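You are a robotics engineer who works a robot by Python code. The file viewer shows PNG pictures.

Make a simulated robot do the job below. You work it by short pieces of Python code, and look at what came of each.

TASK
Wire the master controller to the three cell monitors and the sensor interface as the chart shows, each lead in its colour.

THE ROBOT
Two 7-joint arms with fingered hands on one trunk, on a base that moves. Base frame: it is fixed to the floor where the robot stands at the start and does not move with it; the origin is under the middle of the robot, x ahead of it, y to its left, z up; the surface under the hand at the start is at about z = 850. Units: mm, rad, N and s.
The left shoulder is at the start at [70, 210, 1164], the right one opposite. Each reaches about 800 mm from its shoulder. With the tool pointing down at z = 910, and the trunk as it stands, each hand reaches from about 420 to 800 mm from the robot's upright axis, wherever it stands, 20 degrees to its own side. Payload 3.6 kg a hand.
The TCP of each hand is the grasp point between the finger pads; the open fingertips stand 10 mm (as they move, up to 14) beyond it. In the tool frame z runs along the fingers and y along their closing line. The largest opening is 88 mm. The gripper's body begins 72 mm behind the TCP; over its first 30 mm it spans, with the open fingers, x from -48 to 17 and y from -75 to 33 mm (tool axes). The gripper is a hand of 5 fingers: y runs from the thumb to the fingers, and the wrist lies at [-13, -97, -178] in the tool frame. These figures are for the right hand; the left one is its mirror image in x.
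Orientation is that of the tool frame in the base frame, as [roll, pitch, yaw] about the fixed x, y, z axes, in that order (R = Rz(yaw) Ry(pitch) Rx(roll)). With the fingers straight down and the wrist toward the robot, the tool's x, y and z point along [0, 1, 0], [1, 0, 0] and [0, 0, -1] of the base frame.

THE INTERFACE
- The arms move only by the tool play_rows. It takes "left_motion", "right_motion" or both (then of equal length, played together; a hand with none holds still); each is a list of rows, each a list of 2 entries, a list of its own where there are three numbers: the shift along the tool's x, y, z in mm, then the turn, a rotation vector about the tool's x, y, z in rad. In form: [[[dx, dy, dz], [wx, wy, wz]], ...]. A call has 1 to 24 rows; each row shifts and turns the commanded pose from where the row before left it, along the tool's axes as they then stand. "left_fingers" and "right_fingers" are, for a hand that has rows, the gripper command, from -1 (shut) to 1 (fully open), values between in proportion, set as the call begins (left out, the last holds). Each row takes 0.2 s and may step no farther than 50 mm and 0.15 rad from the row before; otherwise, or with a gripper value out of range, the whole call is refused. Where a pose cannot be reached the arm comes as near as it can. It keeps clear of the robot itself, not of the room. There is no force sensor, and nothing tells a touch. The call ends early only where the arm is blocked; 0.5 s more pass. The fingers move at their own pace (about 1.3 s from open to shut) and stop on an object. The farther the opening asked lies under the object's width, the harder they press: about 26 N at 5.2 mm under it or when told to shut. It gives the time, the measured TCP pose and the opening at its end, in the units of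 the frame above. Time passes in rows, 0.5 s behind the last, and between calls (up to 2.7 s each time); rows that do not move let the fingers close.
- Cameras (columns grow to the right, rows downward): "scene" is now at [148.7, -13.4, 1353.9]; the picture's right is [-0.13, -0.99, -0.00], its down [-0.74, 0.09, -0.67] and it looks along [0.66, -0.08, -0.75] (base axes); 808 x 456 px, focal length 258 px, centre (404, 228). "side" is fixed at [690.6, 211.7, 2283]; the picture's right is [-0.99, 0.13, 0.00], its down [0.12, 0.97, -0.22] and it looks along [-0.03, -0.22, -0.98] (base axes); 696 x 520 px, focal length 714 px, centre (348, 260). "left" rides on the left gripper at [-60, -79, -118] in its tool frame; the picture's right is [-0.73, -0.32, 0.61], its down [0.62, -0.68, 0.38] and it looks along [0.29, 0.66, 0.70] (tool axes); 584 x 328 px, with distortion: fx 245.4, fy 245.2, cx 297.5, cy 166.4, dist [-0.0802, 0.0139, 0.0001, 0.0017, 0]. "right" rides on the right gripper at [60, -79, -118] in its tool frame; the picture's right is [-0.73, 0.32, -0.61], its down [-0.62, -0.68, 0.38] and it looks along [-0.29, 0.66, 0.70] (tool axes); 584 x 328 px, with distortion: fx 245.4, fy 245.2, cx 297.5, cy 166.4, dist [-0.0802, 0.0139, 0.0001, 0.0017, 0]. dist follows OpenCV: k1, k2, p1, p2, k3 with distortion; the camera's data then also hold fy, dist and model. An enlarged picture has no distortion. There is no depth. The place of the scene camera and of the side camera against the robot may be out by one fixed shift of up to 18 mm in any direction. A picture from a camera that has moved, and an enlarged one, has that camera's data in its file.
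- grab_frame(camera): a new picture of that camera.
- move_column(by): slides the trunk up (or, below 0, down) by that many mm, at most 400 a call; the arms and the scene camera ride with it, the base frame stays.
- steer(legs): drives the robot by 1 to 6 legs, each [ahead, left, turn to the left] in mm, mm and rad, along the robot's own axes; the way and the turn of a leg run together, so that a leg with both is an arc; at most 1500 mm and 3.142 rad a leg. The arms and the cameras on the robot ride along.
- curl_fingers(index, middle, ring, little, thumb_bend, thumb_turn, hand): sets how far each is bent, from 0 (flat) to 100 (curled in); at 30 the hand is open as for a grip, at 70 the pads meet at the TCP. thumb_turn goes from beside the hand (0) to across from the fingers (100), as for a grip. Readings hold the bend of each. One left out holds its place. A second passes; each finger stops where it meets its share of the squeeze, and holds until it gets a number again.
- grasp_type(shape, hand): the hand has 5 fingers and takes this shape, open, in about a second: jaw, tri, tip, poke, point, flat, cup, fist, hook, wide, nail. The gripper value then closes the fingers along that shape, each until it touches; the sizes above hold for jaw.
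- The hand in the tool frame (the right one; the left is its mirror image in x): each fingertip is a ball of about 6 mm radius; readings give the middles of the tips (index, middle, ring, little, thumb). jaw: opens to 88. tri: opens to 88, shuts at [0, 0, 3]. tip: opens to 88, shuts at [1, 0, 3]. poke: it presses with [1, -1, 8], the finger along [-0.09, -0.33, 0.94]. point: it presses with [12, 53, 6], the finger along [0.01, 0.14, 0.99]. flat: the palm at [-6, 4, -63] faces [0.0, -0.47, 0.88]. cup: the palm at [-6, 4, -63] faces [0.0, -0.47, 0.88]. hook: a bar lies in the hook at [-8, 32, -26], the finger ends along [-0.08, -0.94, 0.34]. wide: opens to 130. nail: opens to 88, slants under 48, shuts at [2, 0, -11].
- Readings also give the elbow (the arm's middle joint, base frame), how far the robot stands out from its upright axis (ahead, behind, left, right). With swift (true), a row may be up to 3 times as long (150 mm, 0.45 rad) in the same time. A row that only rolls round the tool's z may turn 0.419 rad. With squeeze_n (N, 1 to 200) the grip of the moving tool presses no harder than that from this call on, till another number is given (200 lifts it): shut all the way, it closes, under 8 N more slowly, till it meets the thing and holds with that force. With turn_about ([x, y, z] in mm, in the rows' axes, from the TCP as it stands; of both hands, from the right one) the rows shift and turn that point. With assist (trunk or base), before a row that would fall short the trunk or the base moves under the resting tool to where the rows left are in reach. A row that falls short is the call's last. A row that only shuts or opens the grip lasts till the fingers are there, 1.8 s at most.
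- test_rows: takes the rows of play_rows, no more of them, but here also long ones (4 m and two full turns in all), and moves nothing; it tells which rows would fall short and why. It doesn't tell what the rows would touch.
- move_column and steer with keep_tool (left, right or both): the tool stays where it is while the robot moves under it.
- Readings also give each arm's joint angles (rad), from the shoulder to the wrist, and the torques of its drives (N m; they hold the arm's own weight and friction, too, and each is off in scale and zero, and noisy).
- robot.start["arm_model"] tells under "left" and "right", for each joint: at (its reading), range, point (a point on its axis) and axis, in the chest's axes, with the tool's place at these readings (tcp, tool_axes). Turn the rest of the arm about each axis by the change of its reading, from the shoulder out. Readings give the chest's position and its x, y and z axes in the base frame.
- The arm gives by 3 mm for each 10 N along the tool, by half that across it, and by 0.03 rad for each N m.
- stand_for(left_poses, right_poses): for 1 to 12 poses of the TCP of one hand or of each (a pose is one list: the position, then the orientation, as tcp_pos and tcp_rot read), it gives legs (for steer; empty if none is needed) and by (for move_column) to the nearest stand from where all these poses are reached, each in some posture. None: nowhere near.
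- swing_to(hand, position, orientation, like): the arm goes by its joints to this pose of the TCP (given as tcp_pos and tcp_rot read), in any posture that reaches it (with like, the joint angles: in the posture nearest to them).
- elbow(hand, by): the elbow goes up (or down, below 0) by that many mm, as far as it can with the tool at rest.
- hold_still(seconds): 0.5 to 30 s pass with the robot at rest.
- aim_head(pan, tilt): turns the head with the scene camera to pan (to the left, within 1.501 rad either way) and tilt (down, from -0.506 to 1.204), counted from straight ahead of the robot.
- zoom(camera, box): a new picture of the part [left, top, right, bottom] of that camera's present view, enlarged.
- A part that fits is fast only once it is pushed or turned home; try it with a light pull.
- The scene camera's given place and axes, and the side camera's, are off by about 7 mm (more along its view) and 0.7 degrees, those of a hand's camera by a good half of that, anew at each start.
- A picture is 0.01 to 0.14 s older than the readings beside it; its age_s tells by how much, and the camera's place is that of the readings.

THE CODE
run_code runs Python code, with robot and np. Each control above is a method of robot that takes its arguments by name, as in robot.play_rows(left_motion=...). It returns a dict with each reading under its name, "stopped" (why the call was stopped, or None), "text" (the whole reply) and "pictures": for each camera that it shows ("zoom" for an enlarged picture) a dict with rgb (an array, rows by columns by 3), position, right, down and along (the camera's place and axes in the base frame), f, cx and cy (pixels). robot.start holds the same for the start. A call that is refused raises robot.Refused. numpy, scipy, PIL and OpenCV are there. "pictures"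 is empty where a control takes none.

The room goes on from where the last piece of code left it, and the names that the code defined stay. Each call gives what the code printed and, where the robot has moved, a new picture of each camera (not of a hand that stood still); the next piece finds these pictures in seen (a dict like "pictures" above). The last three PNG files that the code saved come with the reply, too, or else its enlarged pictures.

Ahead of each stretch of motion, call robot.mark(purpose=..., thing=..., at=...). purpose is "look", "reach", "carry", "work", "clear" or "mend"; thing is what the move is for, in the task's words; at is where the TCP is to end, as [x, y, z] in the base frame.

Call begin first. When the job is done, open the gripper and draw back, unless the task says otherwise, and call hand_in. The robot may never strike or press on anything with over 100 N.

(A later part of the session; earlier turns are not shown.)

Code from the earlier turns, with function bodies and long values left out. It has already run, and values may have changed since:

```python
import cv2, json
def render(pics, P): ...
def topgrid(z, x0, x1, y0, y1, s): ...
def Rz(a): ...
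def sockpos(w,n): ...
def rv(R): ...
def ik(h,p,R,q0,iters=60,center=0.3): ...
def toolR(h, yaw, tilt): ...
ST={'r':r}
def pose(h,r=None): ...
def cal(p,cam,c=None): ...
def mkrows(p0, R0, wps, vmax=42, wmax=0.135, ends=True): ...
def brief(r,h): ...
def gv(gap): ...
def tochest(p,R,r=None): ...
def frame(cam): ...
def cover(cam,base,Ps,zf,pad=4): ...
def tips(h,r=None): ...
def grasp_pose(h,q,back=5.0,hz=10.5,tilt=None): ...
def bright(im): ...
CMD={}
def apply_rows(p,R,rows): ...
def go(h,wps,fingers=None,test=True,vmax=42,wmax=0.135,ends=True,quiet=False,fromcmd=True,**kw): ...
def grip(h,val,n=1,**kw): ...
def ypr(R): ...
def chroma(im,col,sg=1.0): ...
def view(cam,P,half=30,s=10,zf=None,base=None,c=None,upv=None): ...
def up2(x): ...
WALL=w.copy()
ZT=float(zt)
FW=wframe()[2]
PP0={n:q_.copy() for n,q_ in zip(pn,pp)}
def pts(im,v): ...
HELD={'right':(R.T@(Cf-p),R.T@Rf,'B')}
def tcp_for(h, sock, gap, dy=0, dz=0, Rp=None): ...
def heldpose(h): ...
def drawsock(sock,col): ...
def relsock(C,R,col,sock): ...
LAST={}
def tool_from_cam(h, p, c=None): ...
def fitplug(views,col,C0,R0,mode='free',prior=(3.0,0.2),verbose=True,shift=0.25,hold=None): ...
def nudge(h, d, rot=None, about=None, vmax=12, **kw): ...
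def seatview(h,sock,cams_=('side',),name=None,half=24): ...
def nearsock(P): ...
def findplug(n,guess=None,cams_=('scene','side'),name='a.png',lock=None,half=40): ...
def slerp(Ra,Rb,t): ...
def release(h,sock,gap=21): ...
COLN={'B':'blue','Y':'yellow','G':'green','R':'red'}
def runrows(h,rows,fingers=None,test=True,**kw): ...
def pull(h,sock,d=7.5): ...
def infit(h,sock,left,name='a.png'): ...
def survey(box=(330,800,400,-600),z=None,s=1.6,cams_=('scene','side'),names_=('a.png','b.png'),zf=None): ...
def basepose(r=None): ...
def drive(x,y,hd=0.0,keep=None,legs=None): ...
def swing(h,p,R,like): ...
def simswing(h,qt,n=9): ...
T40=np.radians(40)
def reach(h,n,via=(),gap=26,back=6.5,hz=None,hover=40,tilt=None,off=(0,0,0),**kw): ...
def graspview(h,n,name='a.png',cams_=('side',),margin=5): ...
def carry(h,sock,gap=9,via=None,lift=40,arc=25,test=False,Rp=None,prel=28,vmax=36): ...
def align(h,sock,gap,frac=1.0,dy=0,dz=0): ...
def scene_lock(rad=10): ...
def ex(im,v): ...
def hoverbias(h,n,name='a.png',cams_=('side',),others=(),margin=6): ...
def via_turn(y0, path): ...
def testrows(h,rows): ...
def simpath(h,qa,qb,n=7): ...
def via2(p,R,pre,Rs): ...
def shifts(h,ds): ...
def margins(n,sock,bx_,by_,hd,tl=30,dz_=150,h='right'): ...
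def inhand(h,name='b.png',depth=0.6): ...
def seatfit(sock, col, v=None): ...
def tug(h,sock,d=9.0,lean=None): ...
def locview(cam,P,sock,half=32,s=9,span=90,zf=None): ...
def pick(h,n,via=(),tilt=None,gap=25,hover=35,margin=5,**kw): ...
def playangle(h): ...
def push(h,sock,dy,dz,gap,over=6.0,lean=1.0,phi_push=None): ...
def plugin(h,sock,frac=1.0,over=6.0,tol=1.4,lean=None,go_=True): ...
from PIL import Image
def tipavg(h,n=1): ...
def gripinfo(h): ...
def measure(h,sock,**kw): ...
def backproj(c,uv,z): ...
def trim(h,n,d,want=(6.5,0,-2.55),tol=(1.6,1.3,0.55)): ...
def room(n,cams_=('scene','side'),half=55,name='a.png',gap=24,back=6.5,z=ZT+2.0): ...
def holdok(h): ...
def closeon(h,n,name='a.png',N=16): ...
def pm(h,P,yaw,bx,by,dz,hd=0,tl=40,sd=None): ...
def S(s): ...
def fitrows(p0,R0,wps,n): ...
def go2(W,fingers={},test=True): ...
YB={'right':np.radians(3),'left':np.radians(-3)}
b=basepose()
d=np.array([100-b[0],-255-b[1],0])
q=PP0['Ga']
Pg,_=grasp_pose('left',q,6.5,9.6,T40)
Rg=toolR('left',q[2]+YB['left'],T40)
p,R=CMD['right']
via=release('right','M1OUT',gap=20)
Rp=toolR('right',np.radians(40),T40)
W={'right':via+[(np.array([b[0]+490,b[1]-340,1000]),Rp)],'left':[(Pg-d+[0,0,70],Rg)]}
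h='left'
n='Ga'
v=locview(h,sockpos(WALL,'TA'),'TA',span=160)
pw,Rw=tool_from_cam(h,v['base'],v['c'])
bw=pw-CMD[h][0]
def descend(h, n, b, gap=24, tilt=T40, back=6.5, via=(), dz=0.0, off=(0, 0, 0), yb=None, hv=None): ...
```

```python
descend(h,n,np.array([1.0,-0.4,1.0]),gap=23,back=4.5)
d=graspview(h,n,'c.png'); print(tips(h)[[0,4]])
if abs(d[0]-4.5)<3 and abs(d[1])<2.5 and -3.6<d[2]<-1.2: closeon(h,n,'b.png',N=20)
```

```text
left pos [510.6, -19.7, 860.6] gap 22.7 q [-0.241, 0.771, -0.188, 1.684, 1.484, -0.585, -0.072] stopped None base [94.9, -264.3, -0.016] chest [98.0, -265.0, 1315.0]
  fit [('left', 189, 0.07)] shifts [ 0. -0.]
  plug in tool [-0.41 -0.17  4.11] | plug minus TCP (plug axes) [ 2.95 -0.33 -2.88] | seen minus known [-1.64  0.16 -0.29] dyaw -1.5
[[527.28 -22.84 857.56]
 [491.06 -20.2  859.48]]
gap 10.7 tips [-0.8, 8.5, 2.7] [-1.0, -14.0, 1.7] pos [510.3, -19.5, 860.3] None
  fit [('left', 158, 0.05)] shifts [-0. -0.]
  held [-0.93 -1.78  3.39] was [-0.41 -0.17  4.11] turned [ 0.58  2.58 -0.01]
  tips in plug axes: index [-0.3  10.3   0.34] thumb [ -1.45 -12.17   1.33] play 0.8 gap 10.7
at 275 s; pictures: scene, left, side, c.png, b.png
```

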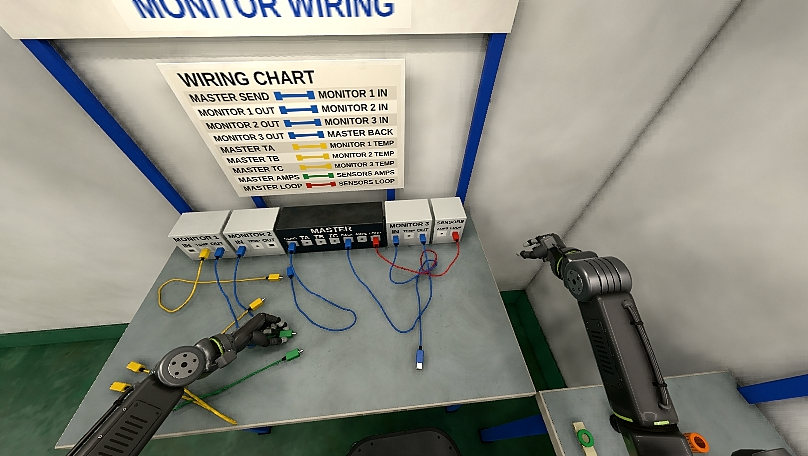

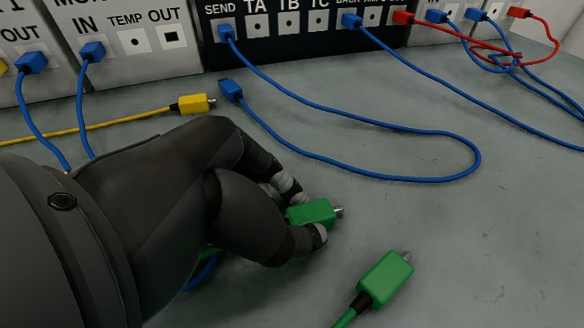

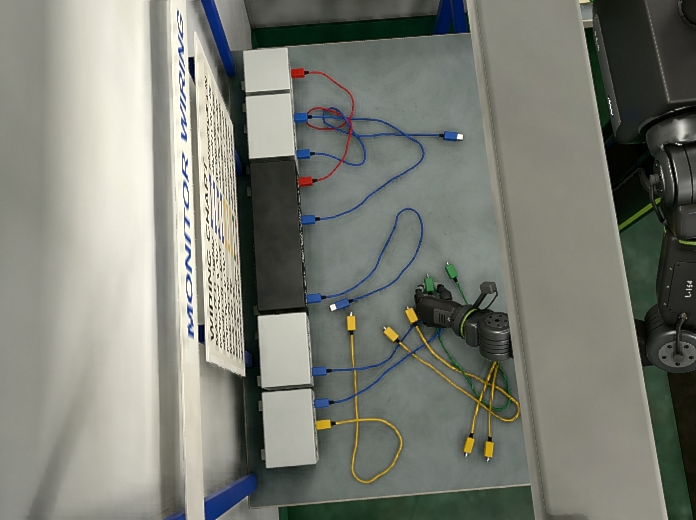

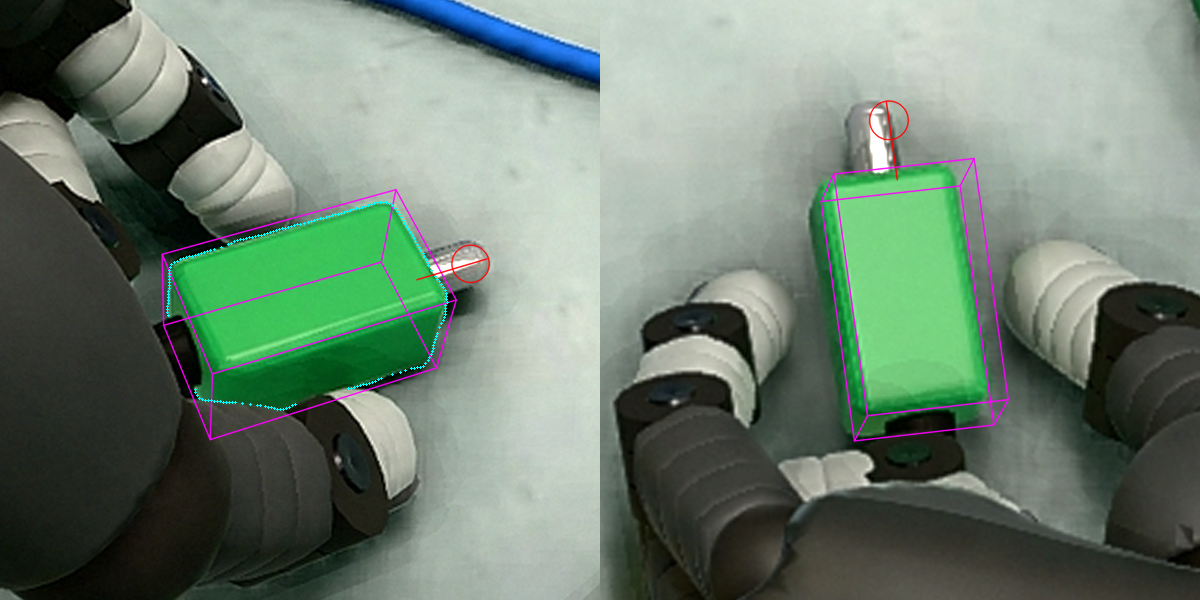

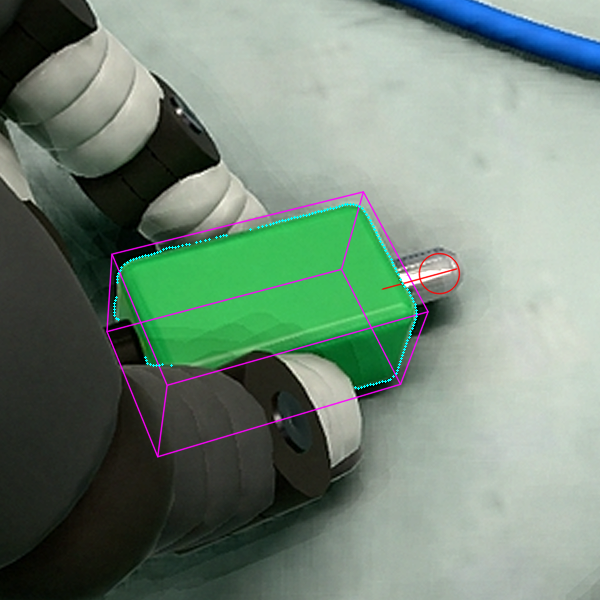

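```python
h='left'; p,R=CMD[h]; C0=np.array([511.4,-22.1,ZT+7.1]); y0=np.radians(-89.4)
def plugto(C,yawd):
    Q=Rz(np.radians(yawd)-y0); return (np.array(C)+Q@(p-C0),Q@R)
wps=[plugto([511.4,-19,ZT+14],-89.4),plugto([511,25,ZT+15.5],-84),plugto([509.5,60,ZT+14],-75),plugto([508.5,71,ZT+8.5],-72)]
robot.mark(purpose='work',thing='green lead, to free it from the blue loop',at=wps[-1][0].tolist())
go(h,wps,vmax=14,wmax=0.06)
def look3(h,C,half=50,cams_=('side','scene'),name='a.png',obj=None):
    vs=[view(h,C,half,250/half,zf=2.5)]
    for cam in cams_:
        b,c=scene_lock() if cam=='scene' else (None,None); vs.append(view(cam,C,half,250/half,base=b,c=c))
    ims=[bright(v['rgb'])[:500,:500].copy() for v in vs]
    Image.fromarray(np.hstack(ims)).save(name); return vs
vs=look3(h,np.array([508.5,75,ZT+7]))
```

```text
left pos [505.8, 73.0, 860.9] gap 11.8 q [-0.421, 0.808, 0.005, 1.658, 1.508, -0.436, 0.038] stopped None base [94.9, -264.3, -0.016] chest [98.0, -264.7, 1315.0]
  err [-0.24 -2.35  0.66] [0.3  0.01 0.08] 9 rows
  scene feats 41 rms 0.06 corr [-0.3   0.27 -0.59] [-0.    0.   -0.01]
at 277 s; pictures: scene, left, side, a.png
```

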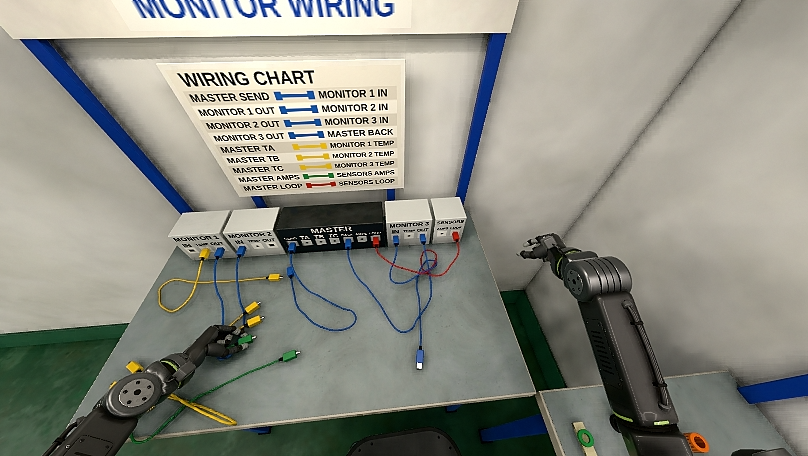

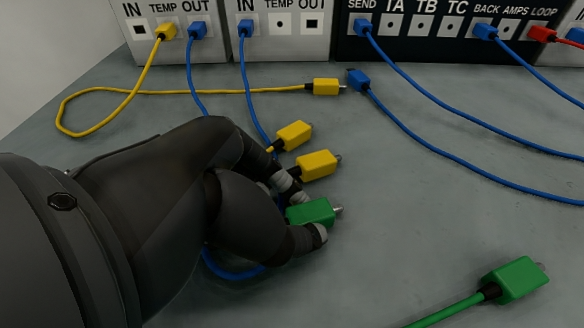

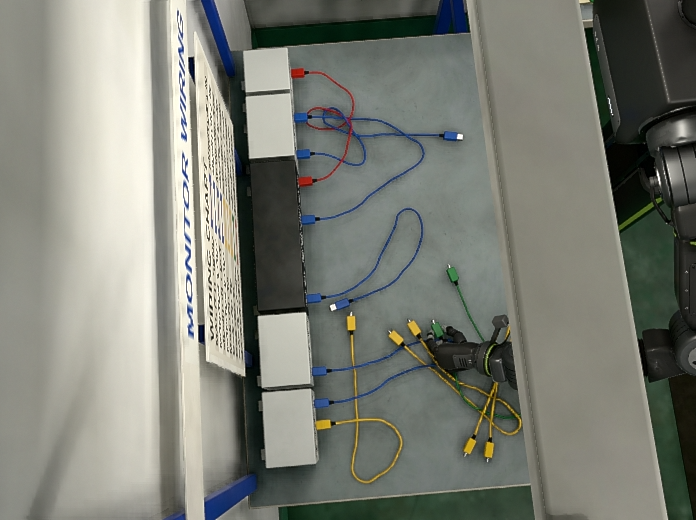

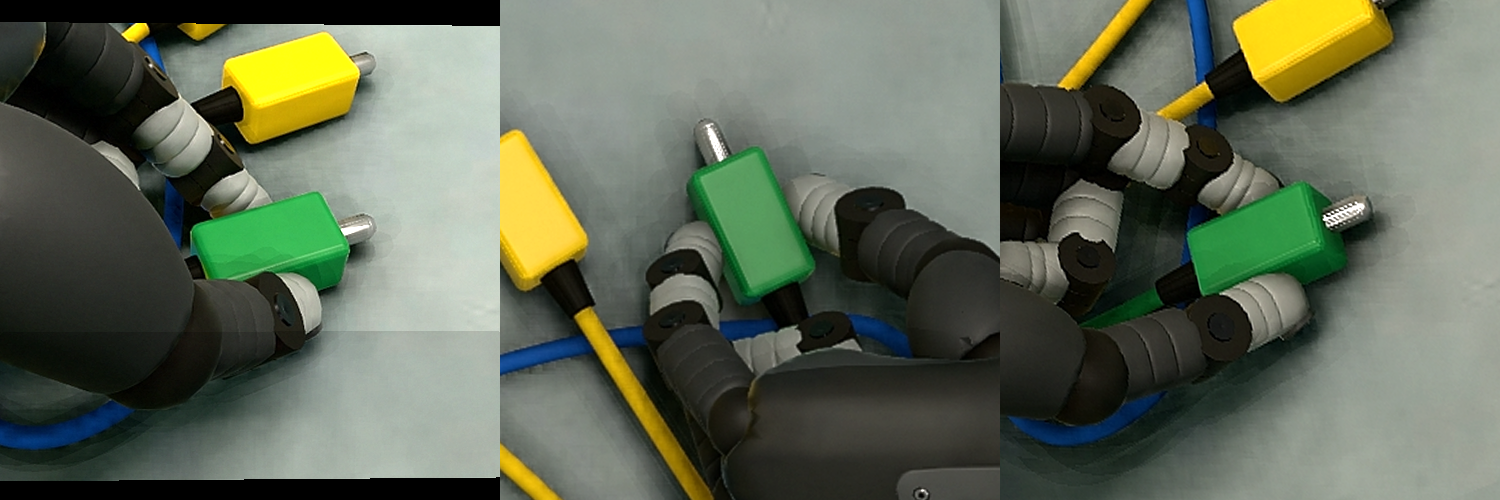

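```python
o=survey((300,700,340,-60),s=2.6,cams_=('side','scene'),names_=('a.png','b.png'))
```

```text
at 277 s; pictures: a.png, b.png
```

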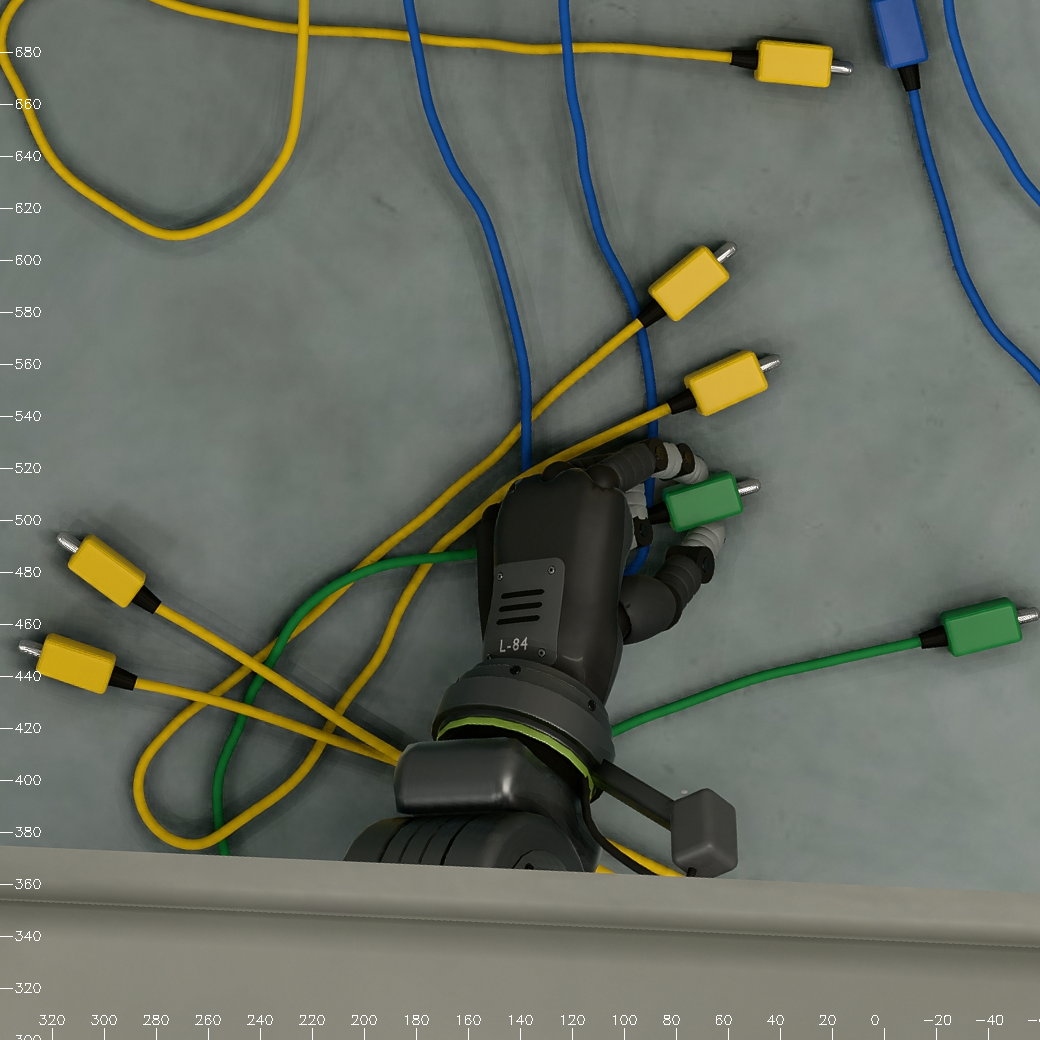

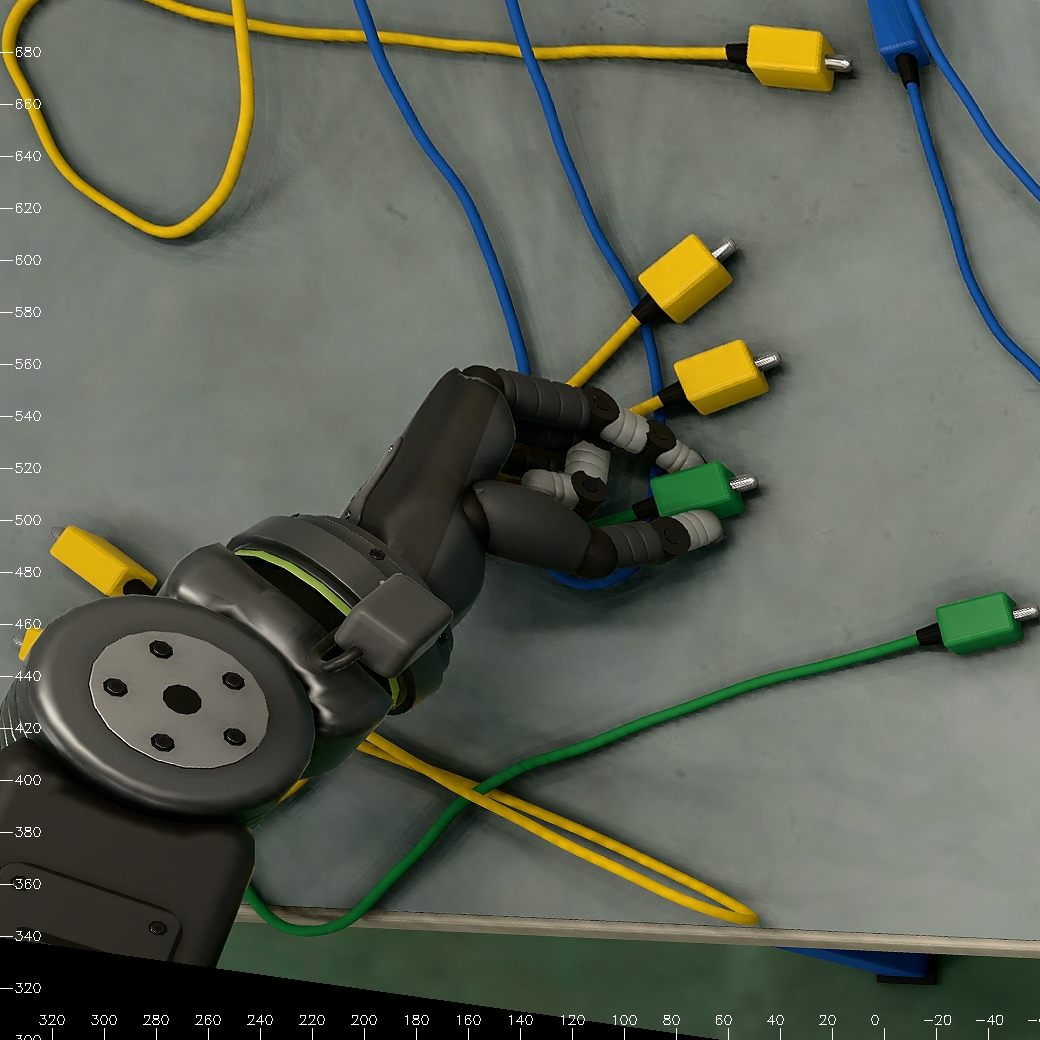

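```python
b_,c_=scene_lock()
vs=[view('scene',np.array([398,152,ZT+4]),30,10,base=b_,c=c_),view('side',np.array([440,240,ZT+4]),50,6)]
Image.fromarray(np.hstack([bright(v['rgb'])[:600,:600] for v in vs])).save('a.png')
vs=[view('scene',np.array([500,110,ZT+4]),45,300/45,base=b_,c=c_),view('side',np.array([520,135,ZT+4]),45,300/45)]
Image.fromarray(np.hstack([bright(v['rgb'])[:600,:600] for v in vs])).save('b.png')
vs=[view('scene',np.array([670,-380,ZT+15]),75,4,base=b_,c=c_),view('side',np.array([670,-380,ZT+15]),75,4,upv=np.array([1.,0,0]))]
Image.fromarray(np.hstack([bright(v['rgb'])[:600,:600] for v in vs])).save('c.png')
```

```text
scene feats 41 rms 0.06 corr [-0.29  0.27 -0.59] [-0.    0.   -0.01]
at 277 s; pictures: a.png, b.png, c.png
```

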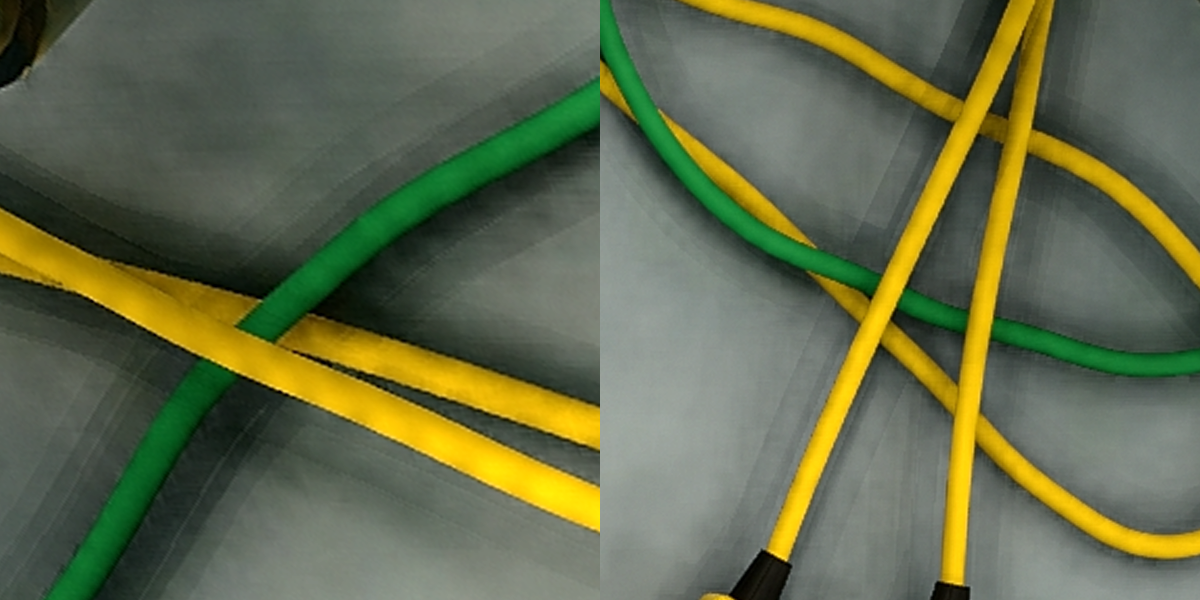

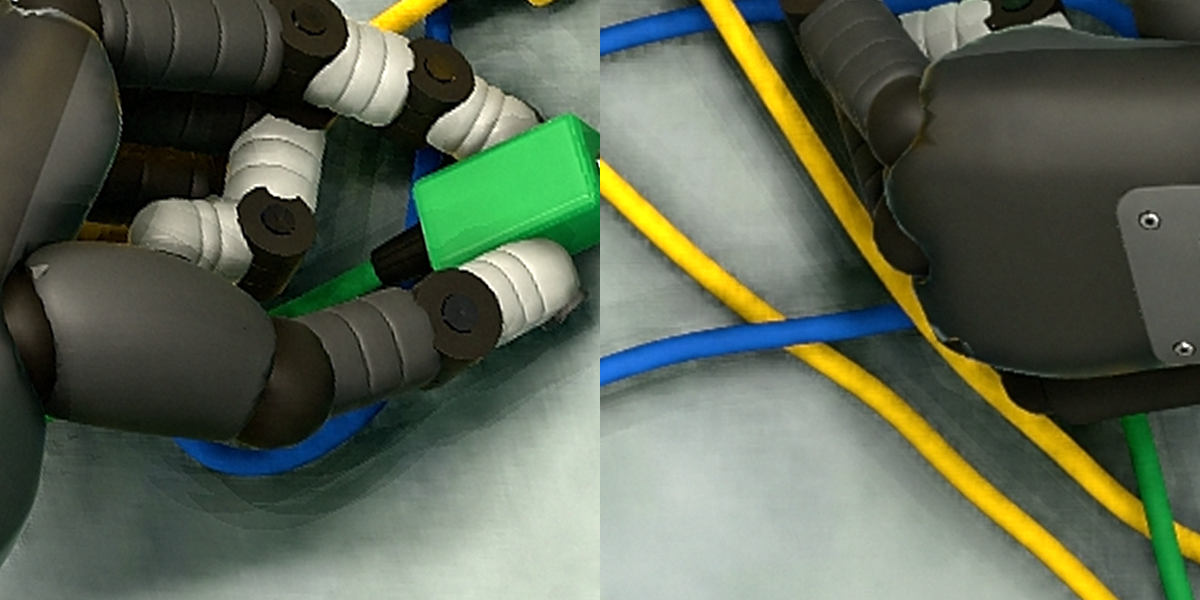

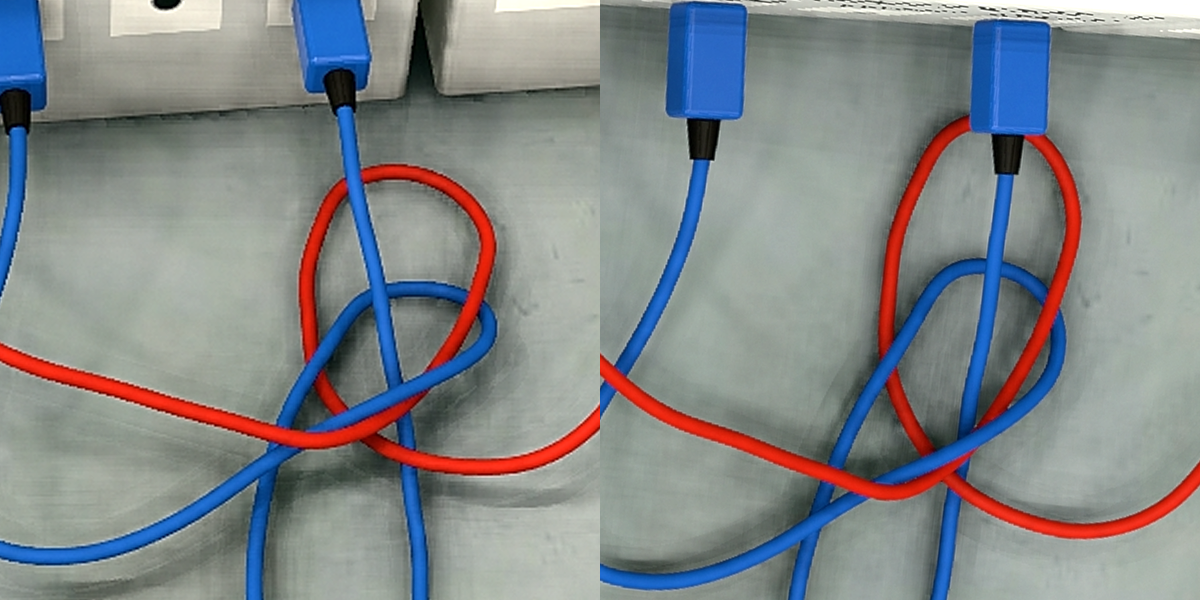

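```python
h='left'; p,R=CMD[h]; C0=np.array([508.5,71,ZT+8.5]); y0=np.radians(-72)
wps=[plugto([508.3,73,ZT+14],-71),plugto([502,99,ZT+14],-55),plugto([491,122,ZT+11.5],-34),plugto([487,126,ZT+10],-29)]
robot.mark(purpose='work',thing='green lead, to free it from the blue loop',at=wps[-1][0].tolist())
go(h,wps,vmax=12,wmax=0.09)
vs=look3(h,np.array([482,130,ZT+7]),half=60)
o=survey((300,700,340,-60),s=2.6,cams_=('side','scene'),names_=('b.png','c.png'))
```

```text
left pos [481.7, 125.8, 863.1] gap 12.4 q [-0.49, 0.168, 0.422, 1.904, 0.353, -0.597, 0.925] stopped None base [94.9, -264.3, -0.016] chest [98.0, -265.4, 1315.0]
  err [-0.54 -1.71  1.36] [-0.03  0.09  0.05] 10 rows
  scene feats 41 rms 0.06 corr [-0.27  0.24 -0.56] [-0.  0. -0.]
at 285 s; pictures: scene, left, side, a.png, b.png, c.png
```

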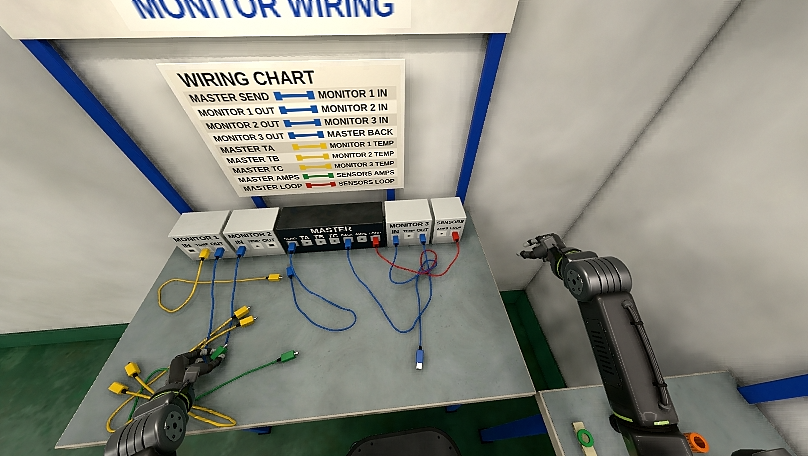

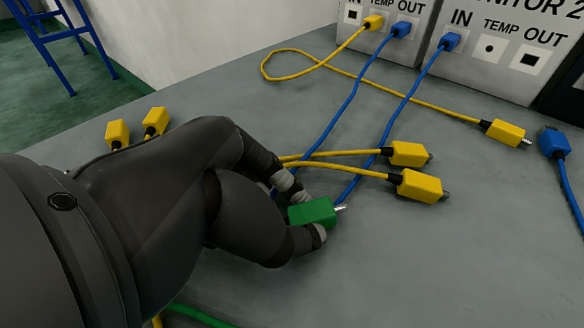

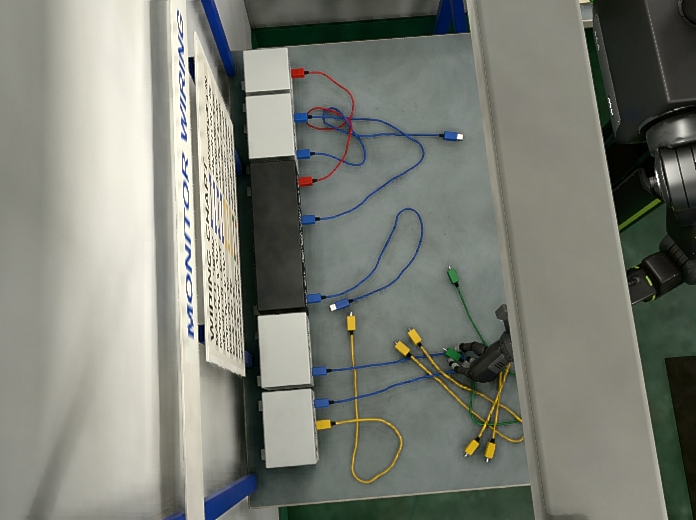

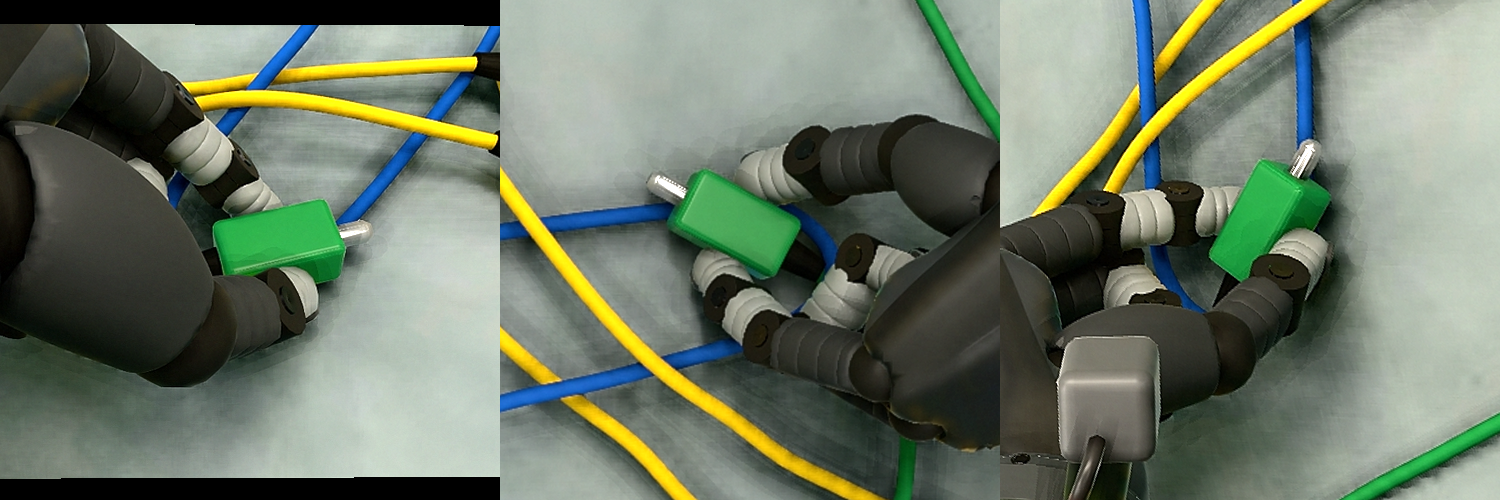

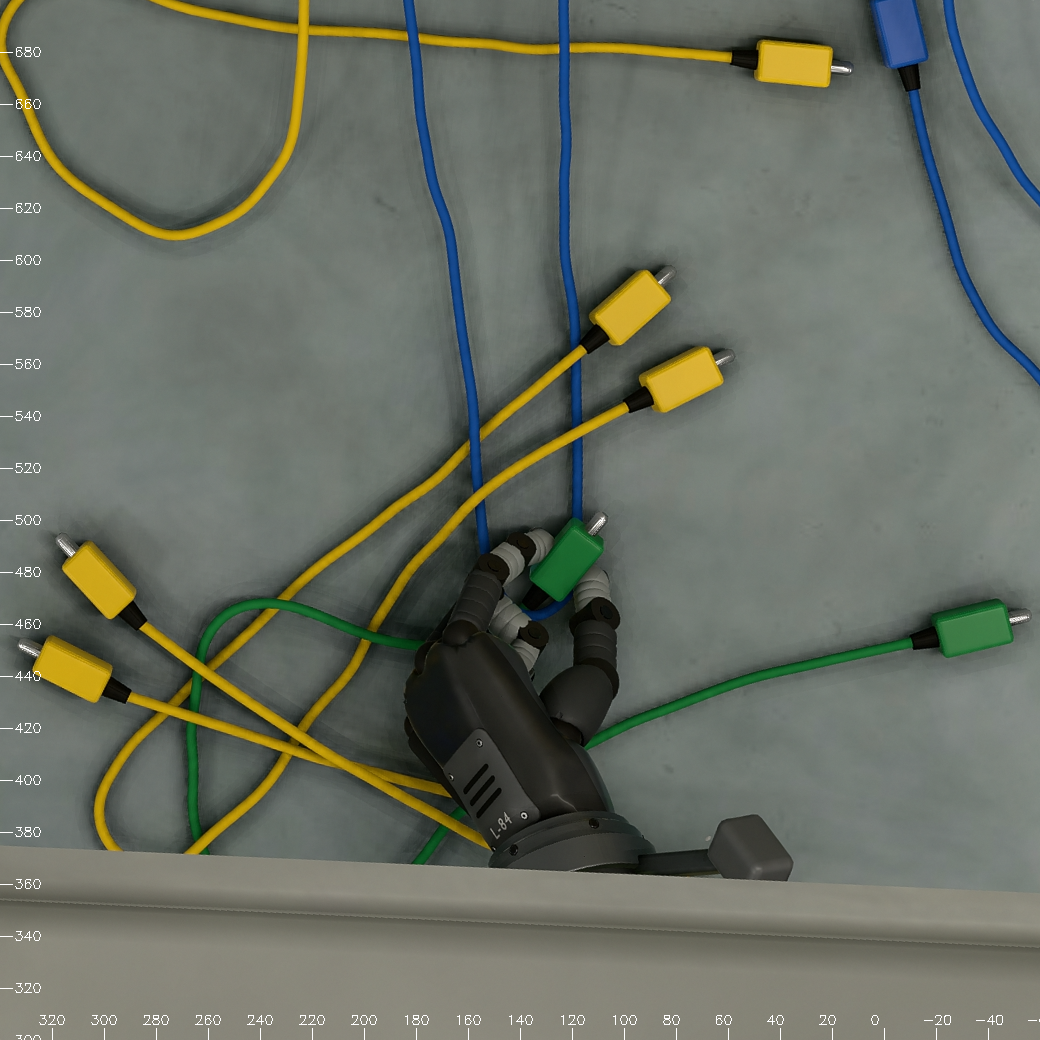

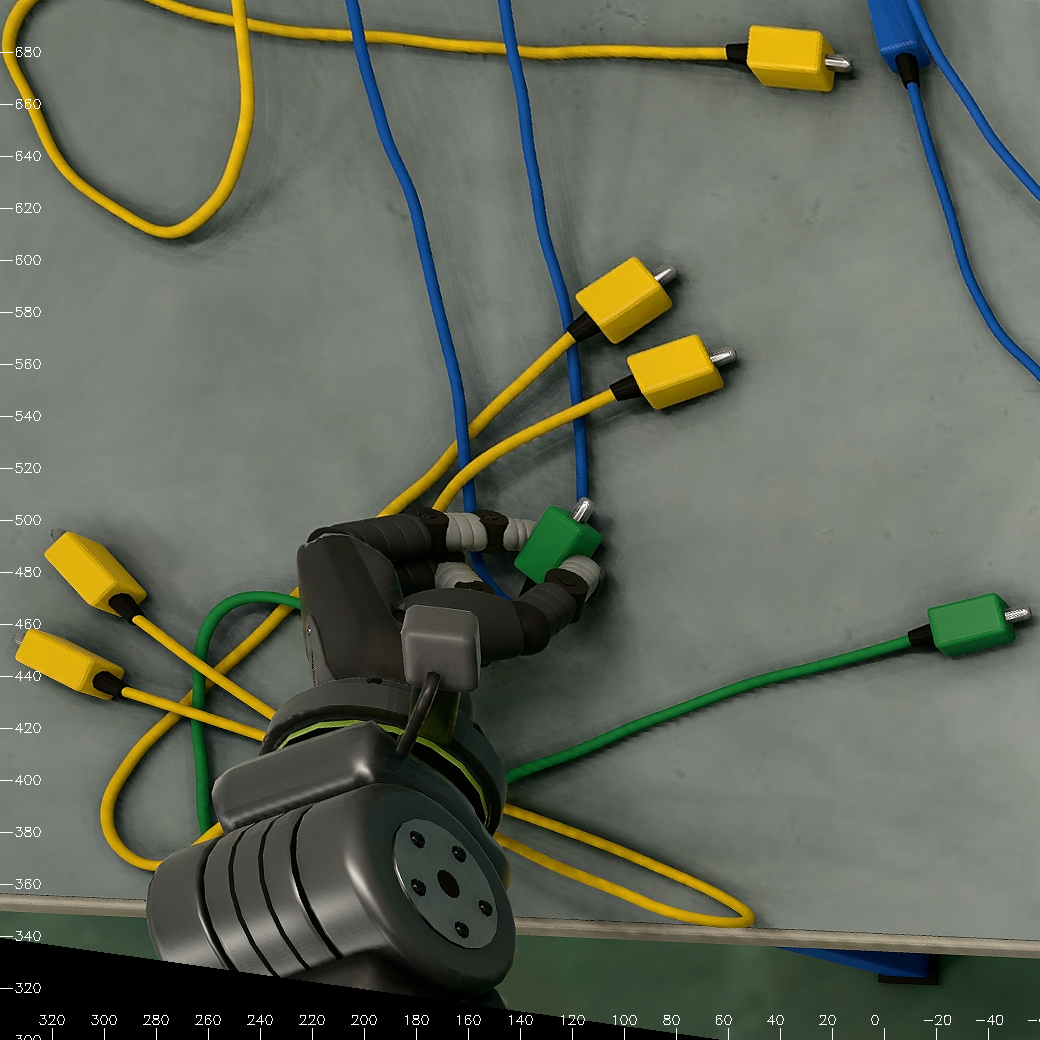

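```python
h='left'; inhand(h,'c.png'); C,Rp_,col=heldpose(h); print(C,ypr(Rp_))
p,R=CMD[h]; E=C-Rp_[:,0]*22.5
Q=Rz(np.radians(13)); low=min((C+Rp_@np.array([sx*14,0,-7.1]))[2] for sx in(-1,1))-ZT; print('lowest edge over table',low)
pn=E+Q@(p-E)+[0,0,-min(2.5,max(0,low))]
go(h,[(pn,Q@R)],vmax=8,wmax=0.08)
grip(h,gv(22),n=1); HELD.pop(h,None)
p,R=CMD[h]; f=Rz(np.radians(ypr(Rp_)[0]+13))[:,0]
go(h,[(p-f*5+[0,0,15],R),(p-f*32+[0,0,17],R)],vmax=14)
vs=look3(h,np.array([465,137,ZT+7]),half=45)
```

```text
fit [('left', 170, 0.06)] shifts [-0.  0.]
  held [-2.31 -1.64  3.45] was [-0.93 -1.78  3.39] turned [  1.16 -11.65  -6.74]
[484.21 122.3  861.94] [-37.38  -7.17   1.71]
lowest edge over table 2.8663119127508025
left pos [483.7, 129.9, 861.1] gap 10.3 q [-0.436, 0.038, 0.422, 1.927, -0.012, -0.644, 1.227] stopped None base [94.9, -264.3, -0.016] chest [99.0, -265.8, 1315.9]
  err [-0.01 -1.37  1.86] [-0.21  0.02 -0.06] 4 rows
gap 25.7 tips [-0.1, 16.5, 2.9] [-1.0, -18.0, 1.7] pos [483.9, 130.4, 860.7] None
left pos [454.9, 143.1, 875.7] gap 20.9 q [-0.583, 0.173, 0.386, 2.014, -0.023, -0.651, 1.426] stopped None base [94.8, -264.3, -0.016] chest [98.0, -264.0, 1314.9]
  err [ 0.34 -1.38 -0.54] [-0.21  0.02 -0.06] 4 rows
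  scene feats 41 rms 0.06 corr [-0.24  0.24 -0.56] [-0.  0. -0.]
at 290 s; pictures: scene, left, side, c.png, a.png
```

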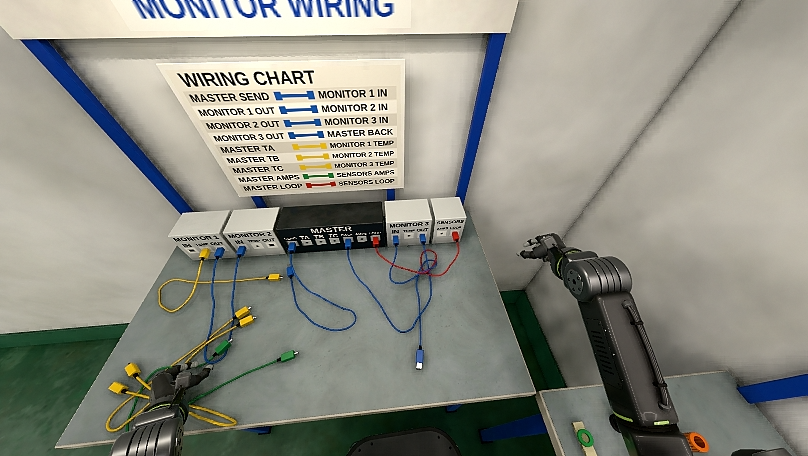

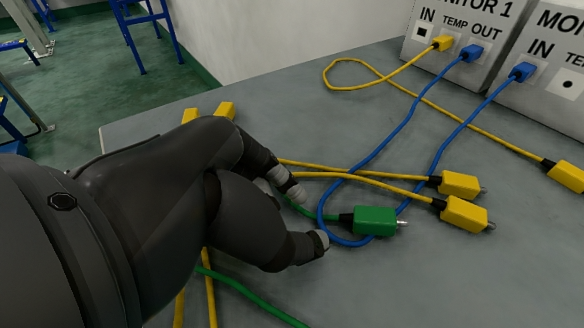

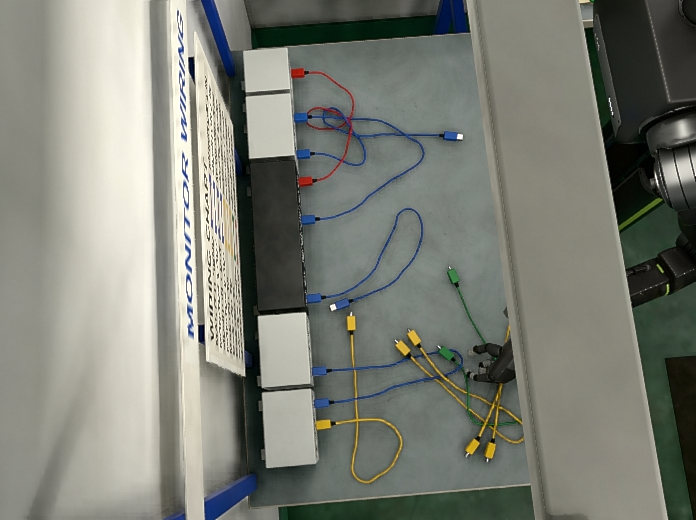

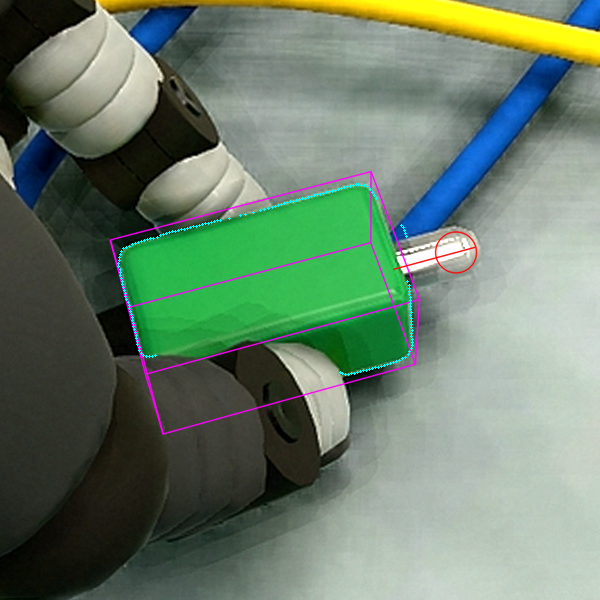

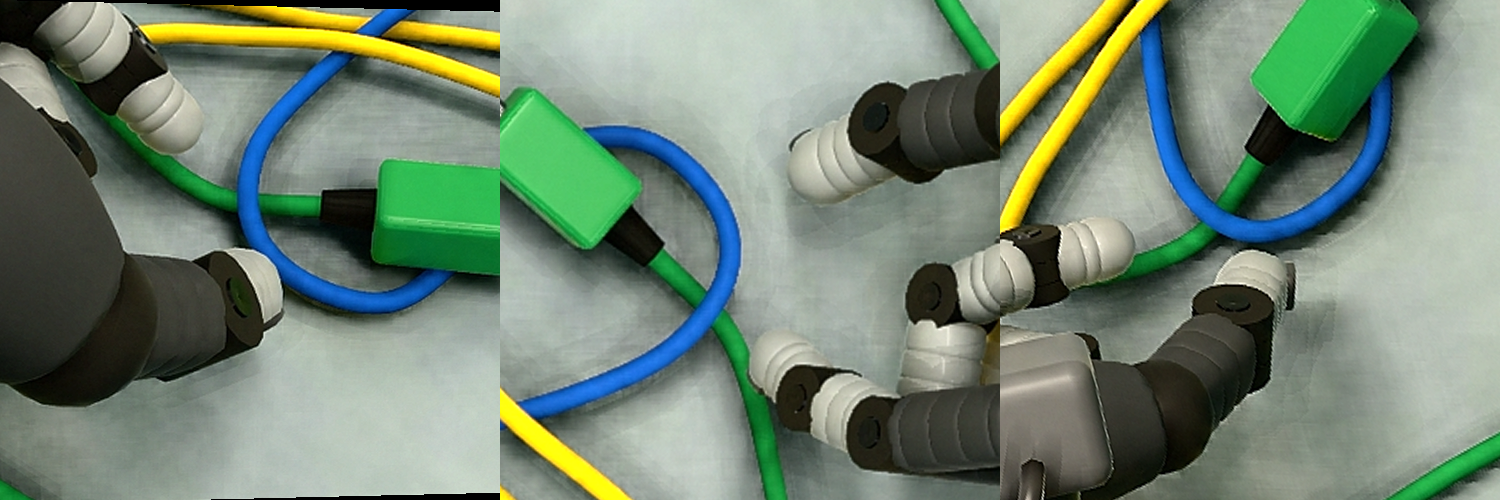

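```python
def cordpts(vs,col,box,zs=np.arange(1,16,0.5),s=6):
    # plane sweep: for each height, overlay the colour masks of all views seen from above
    x0,x1,y0,y1=box; out=[]
    for z in zs:
        G=topgrid(ZT+z,x0,x1,y0,y1,s); ms=[]
        for v in vs:
            im=render(v['tiles'],G); c,ok=chroma(im,col,0.5); ms.append(ok&(c>12))
        out.append(ms)
    return np.array(out)
print(vs[0].keys())
box=(450,500,185,110); s=8
ims=[]
for v in vs:
    G=topgrid(ZT+4,*box,s); im=bright(render(v['tiles'],G)).copy()
    for x in range(450,501,10): cv2.line(im,(0,int((box[1]-x)*s)),(im.shape[1],int((box[1]-x)*s)),(255,255,255),1); cv2.putText(im,str(x),(2,int((box[1]-x)*s)+12),0,0.4,(255,0,255),1)
    for y in range(110,186,10): cv2.line(im,(int((box[2]-y)*s),0),(int((box[2]-y)*s),im.shape[0]),(255,255,255),1); cv2.putText(im,str(y),(int((box[2]-y)*s)+2,im.shape[0]-4),0,0.4,(255,0,255),1)
    ims.append(im)
Image.fromarray(np.vstack([np.hstack(ims[:2]),np.hstack([ims[2],ims[2]*0])])).save('a.png')
print([v['position'] for v in vs]); print(tips('left')[[0,4]])
```

```text
dict_keys(['position', 'right', 'down', 'along', 'f', 'cx', 'cy', 'n', 's', 'rgb', 'tiles', 'cam', 'px'])
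[array([ 400.33,   80.19, 1005.78]), array([ 713.98,  218.85, 2273.72]), array([ 253.23, -267.12, 1498.23])]
[[463.45 158.65 872.68]
 [451.2  125.54 873.72]]
at 290 s; pictures: a.png
```

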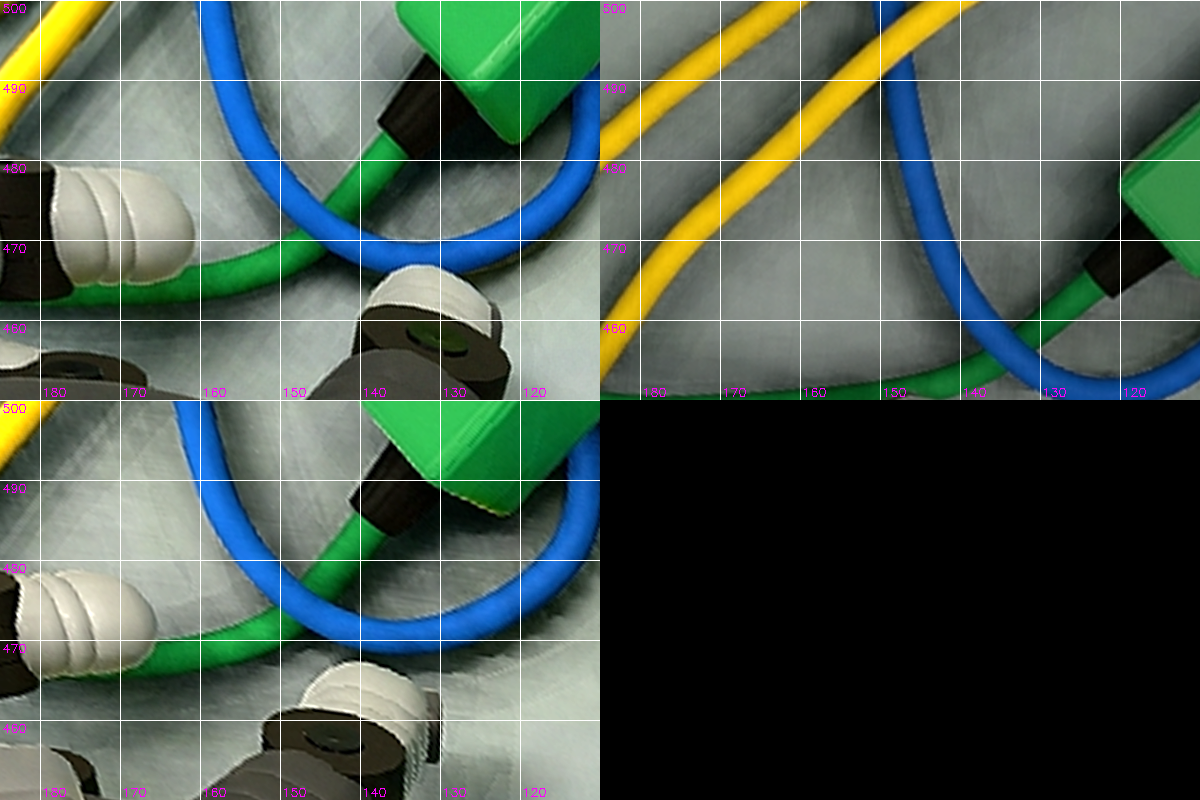

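```python
def topviews(box,z,cams_,s=8,name='a.png',step=10):
    x0,x1,y0,y1=box; G=topgrid(ZT+z,*box,s); ims=[]
    for cam in cams_:
        b,c=scene_lock() if cam=='scene' else (frame(cam),None)
        cs=[[a,b_,ZT+z] for a in(x0,x1) for b_ in(y0,y1)]
        t=cover(cam,b,cs,6 if cam in('scene','side') else 2.5,0); im=bright(render([cal(p,cam,c) for p in t+[b]],G)).copy()
        for x in range(int(np.ceil(x0/step))*step,x1+1,step): cv2.line(im,(0,int((x1-x)*s)),(im.shape[1],int((x1-x)*s)),(255,255,255),1); cv2.putText(im,str(x),(2,int((x1-x)*s)+12),0,0.4,(255,0,255),1)
        for y in range(int(np.ceil(y1/step))*step,y0+1,step): cv2.line(im,(int((y0-y)*s),0),(int((y0-y)*s),im.shape[0]),(255,255,255),1); cv2.putText(im,str(y),(int((y0-y)*s)+2,im.shape[0]-4),0,0.4,(255,0,255),1)
        ims.append(im)
    if len(ims)==3: out=np.vstack([np.hstack(ims[:2]),np.hstack([ims[2],ims[2]*0])])
    else: out=np.hstack(ims)
    Image.fromarray(out).save(name)
topviews((445,510,190,110),4,('left','side','scene'),s=7.5)
```

```text
scene feats 41 rms 0.06 corr [-0.24  0.24 -0.56] [-0.  0. -0.]
at 290 s; pictures: a.png
```

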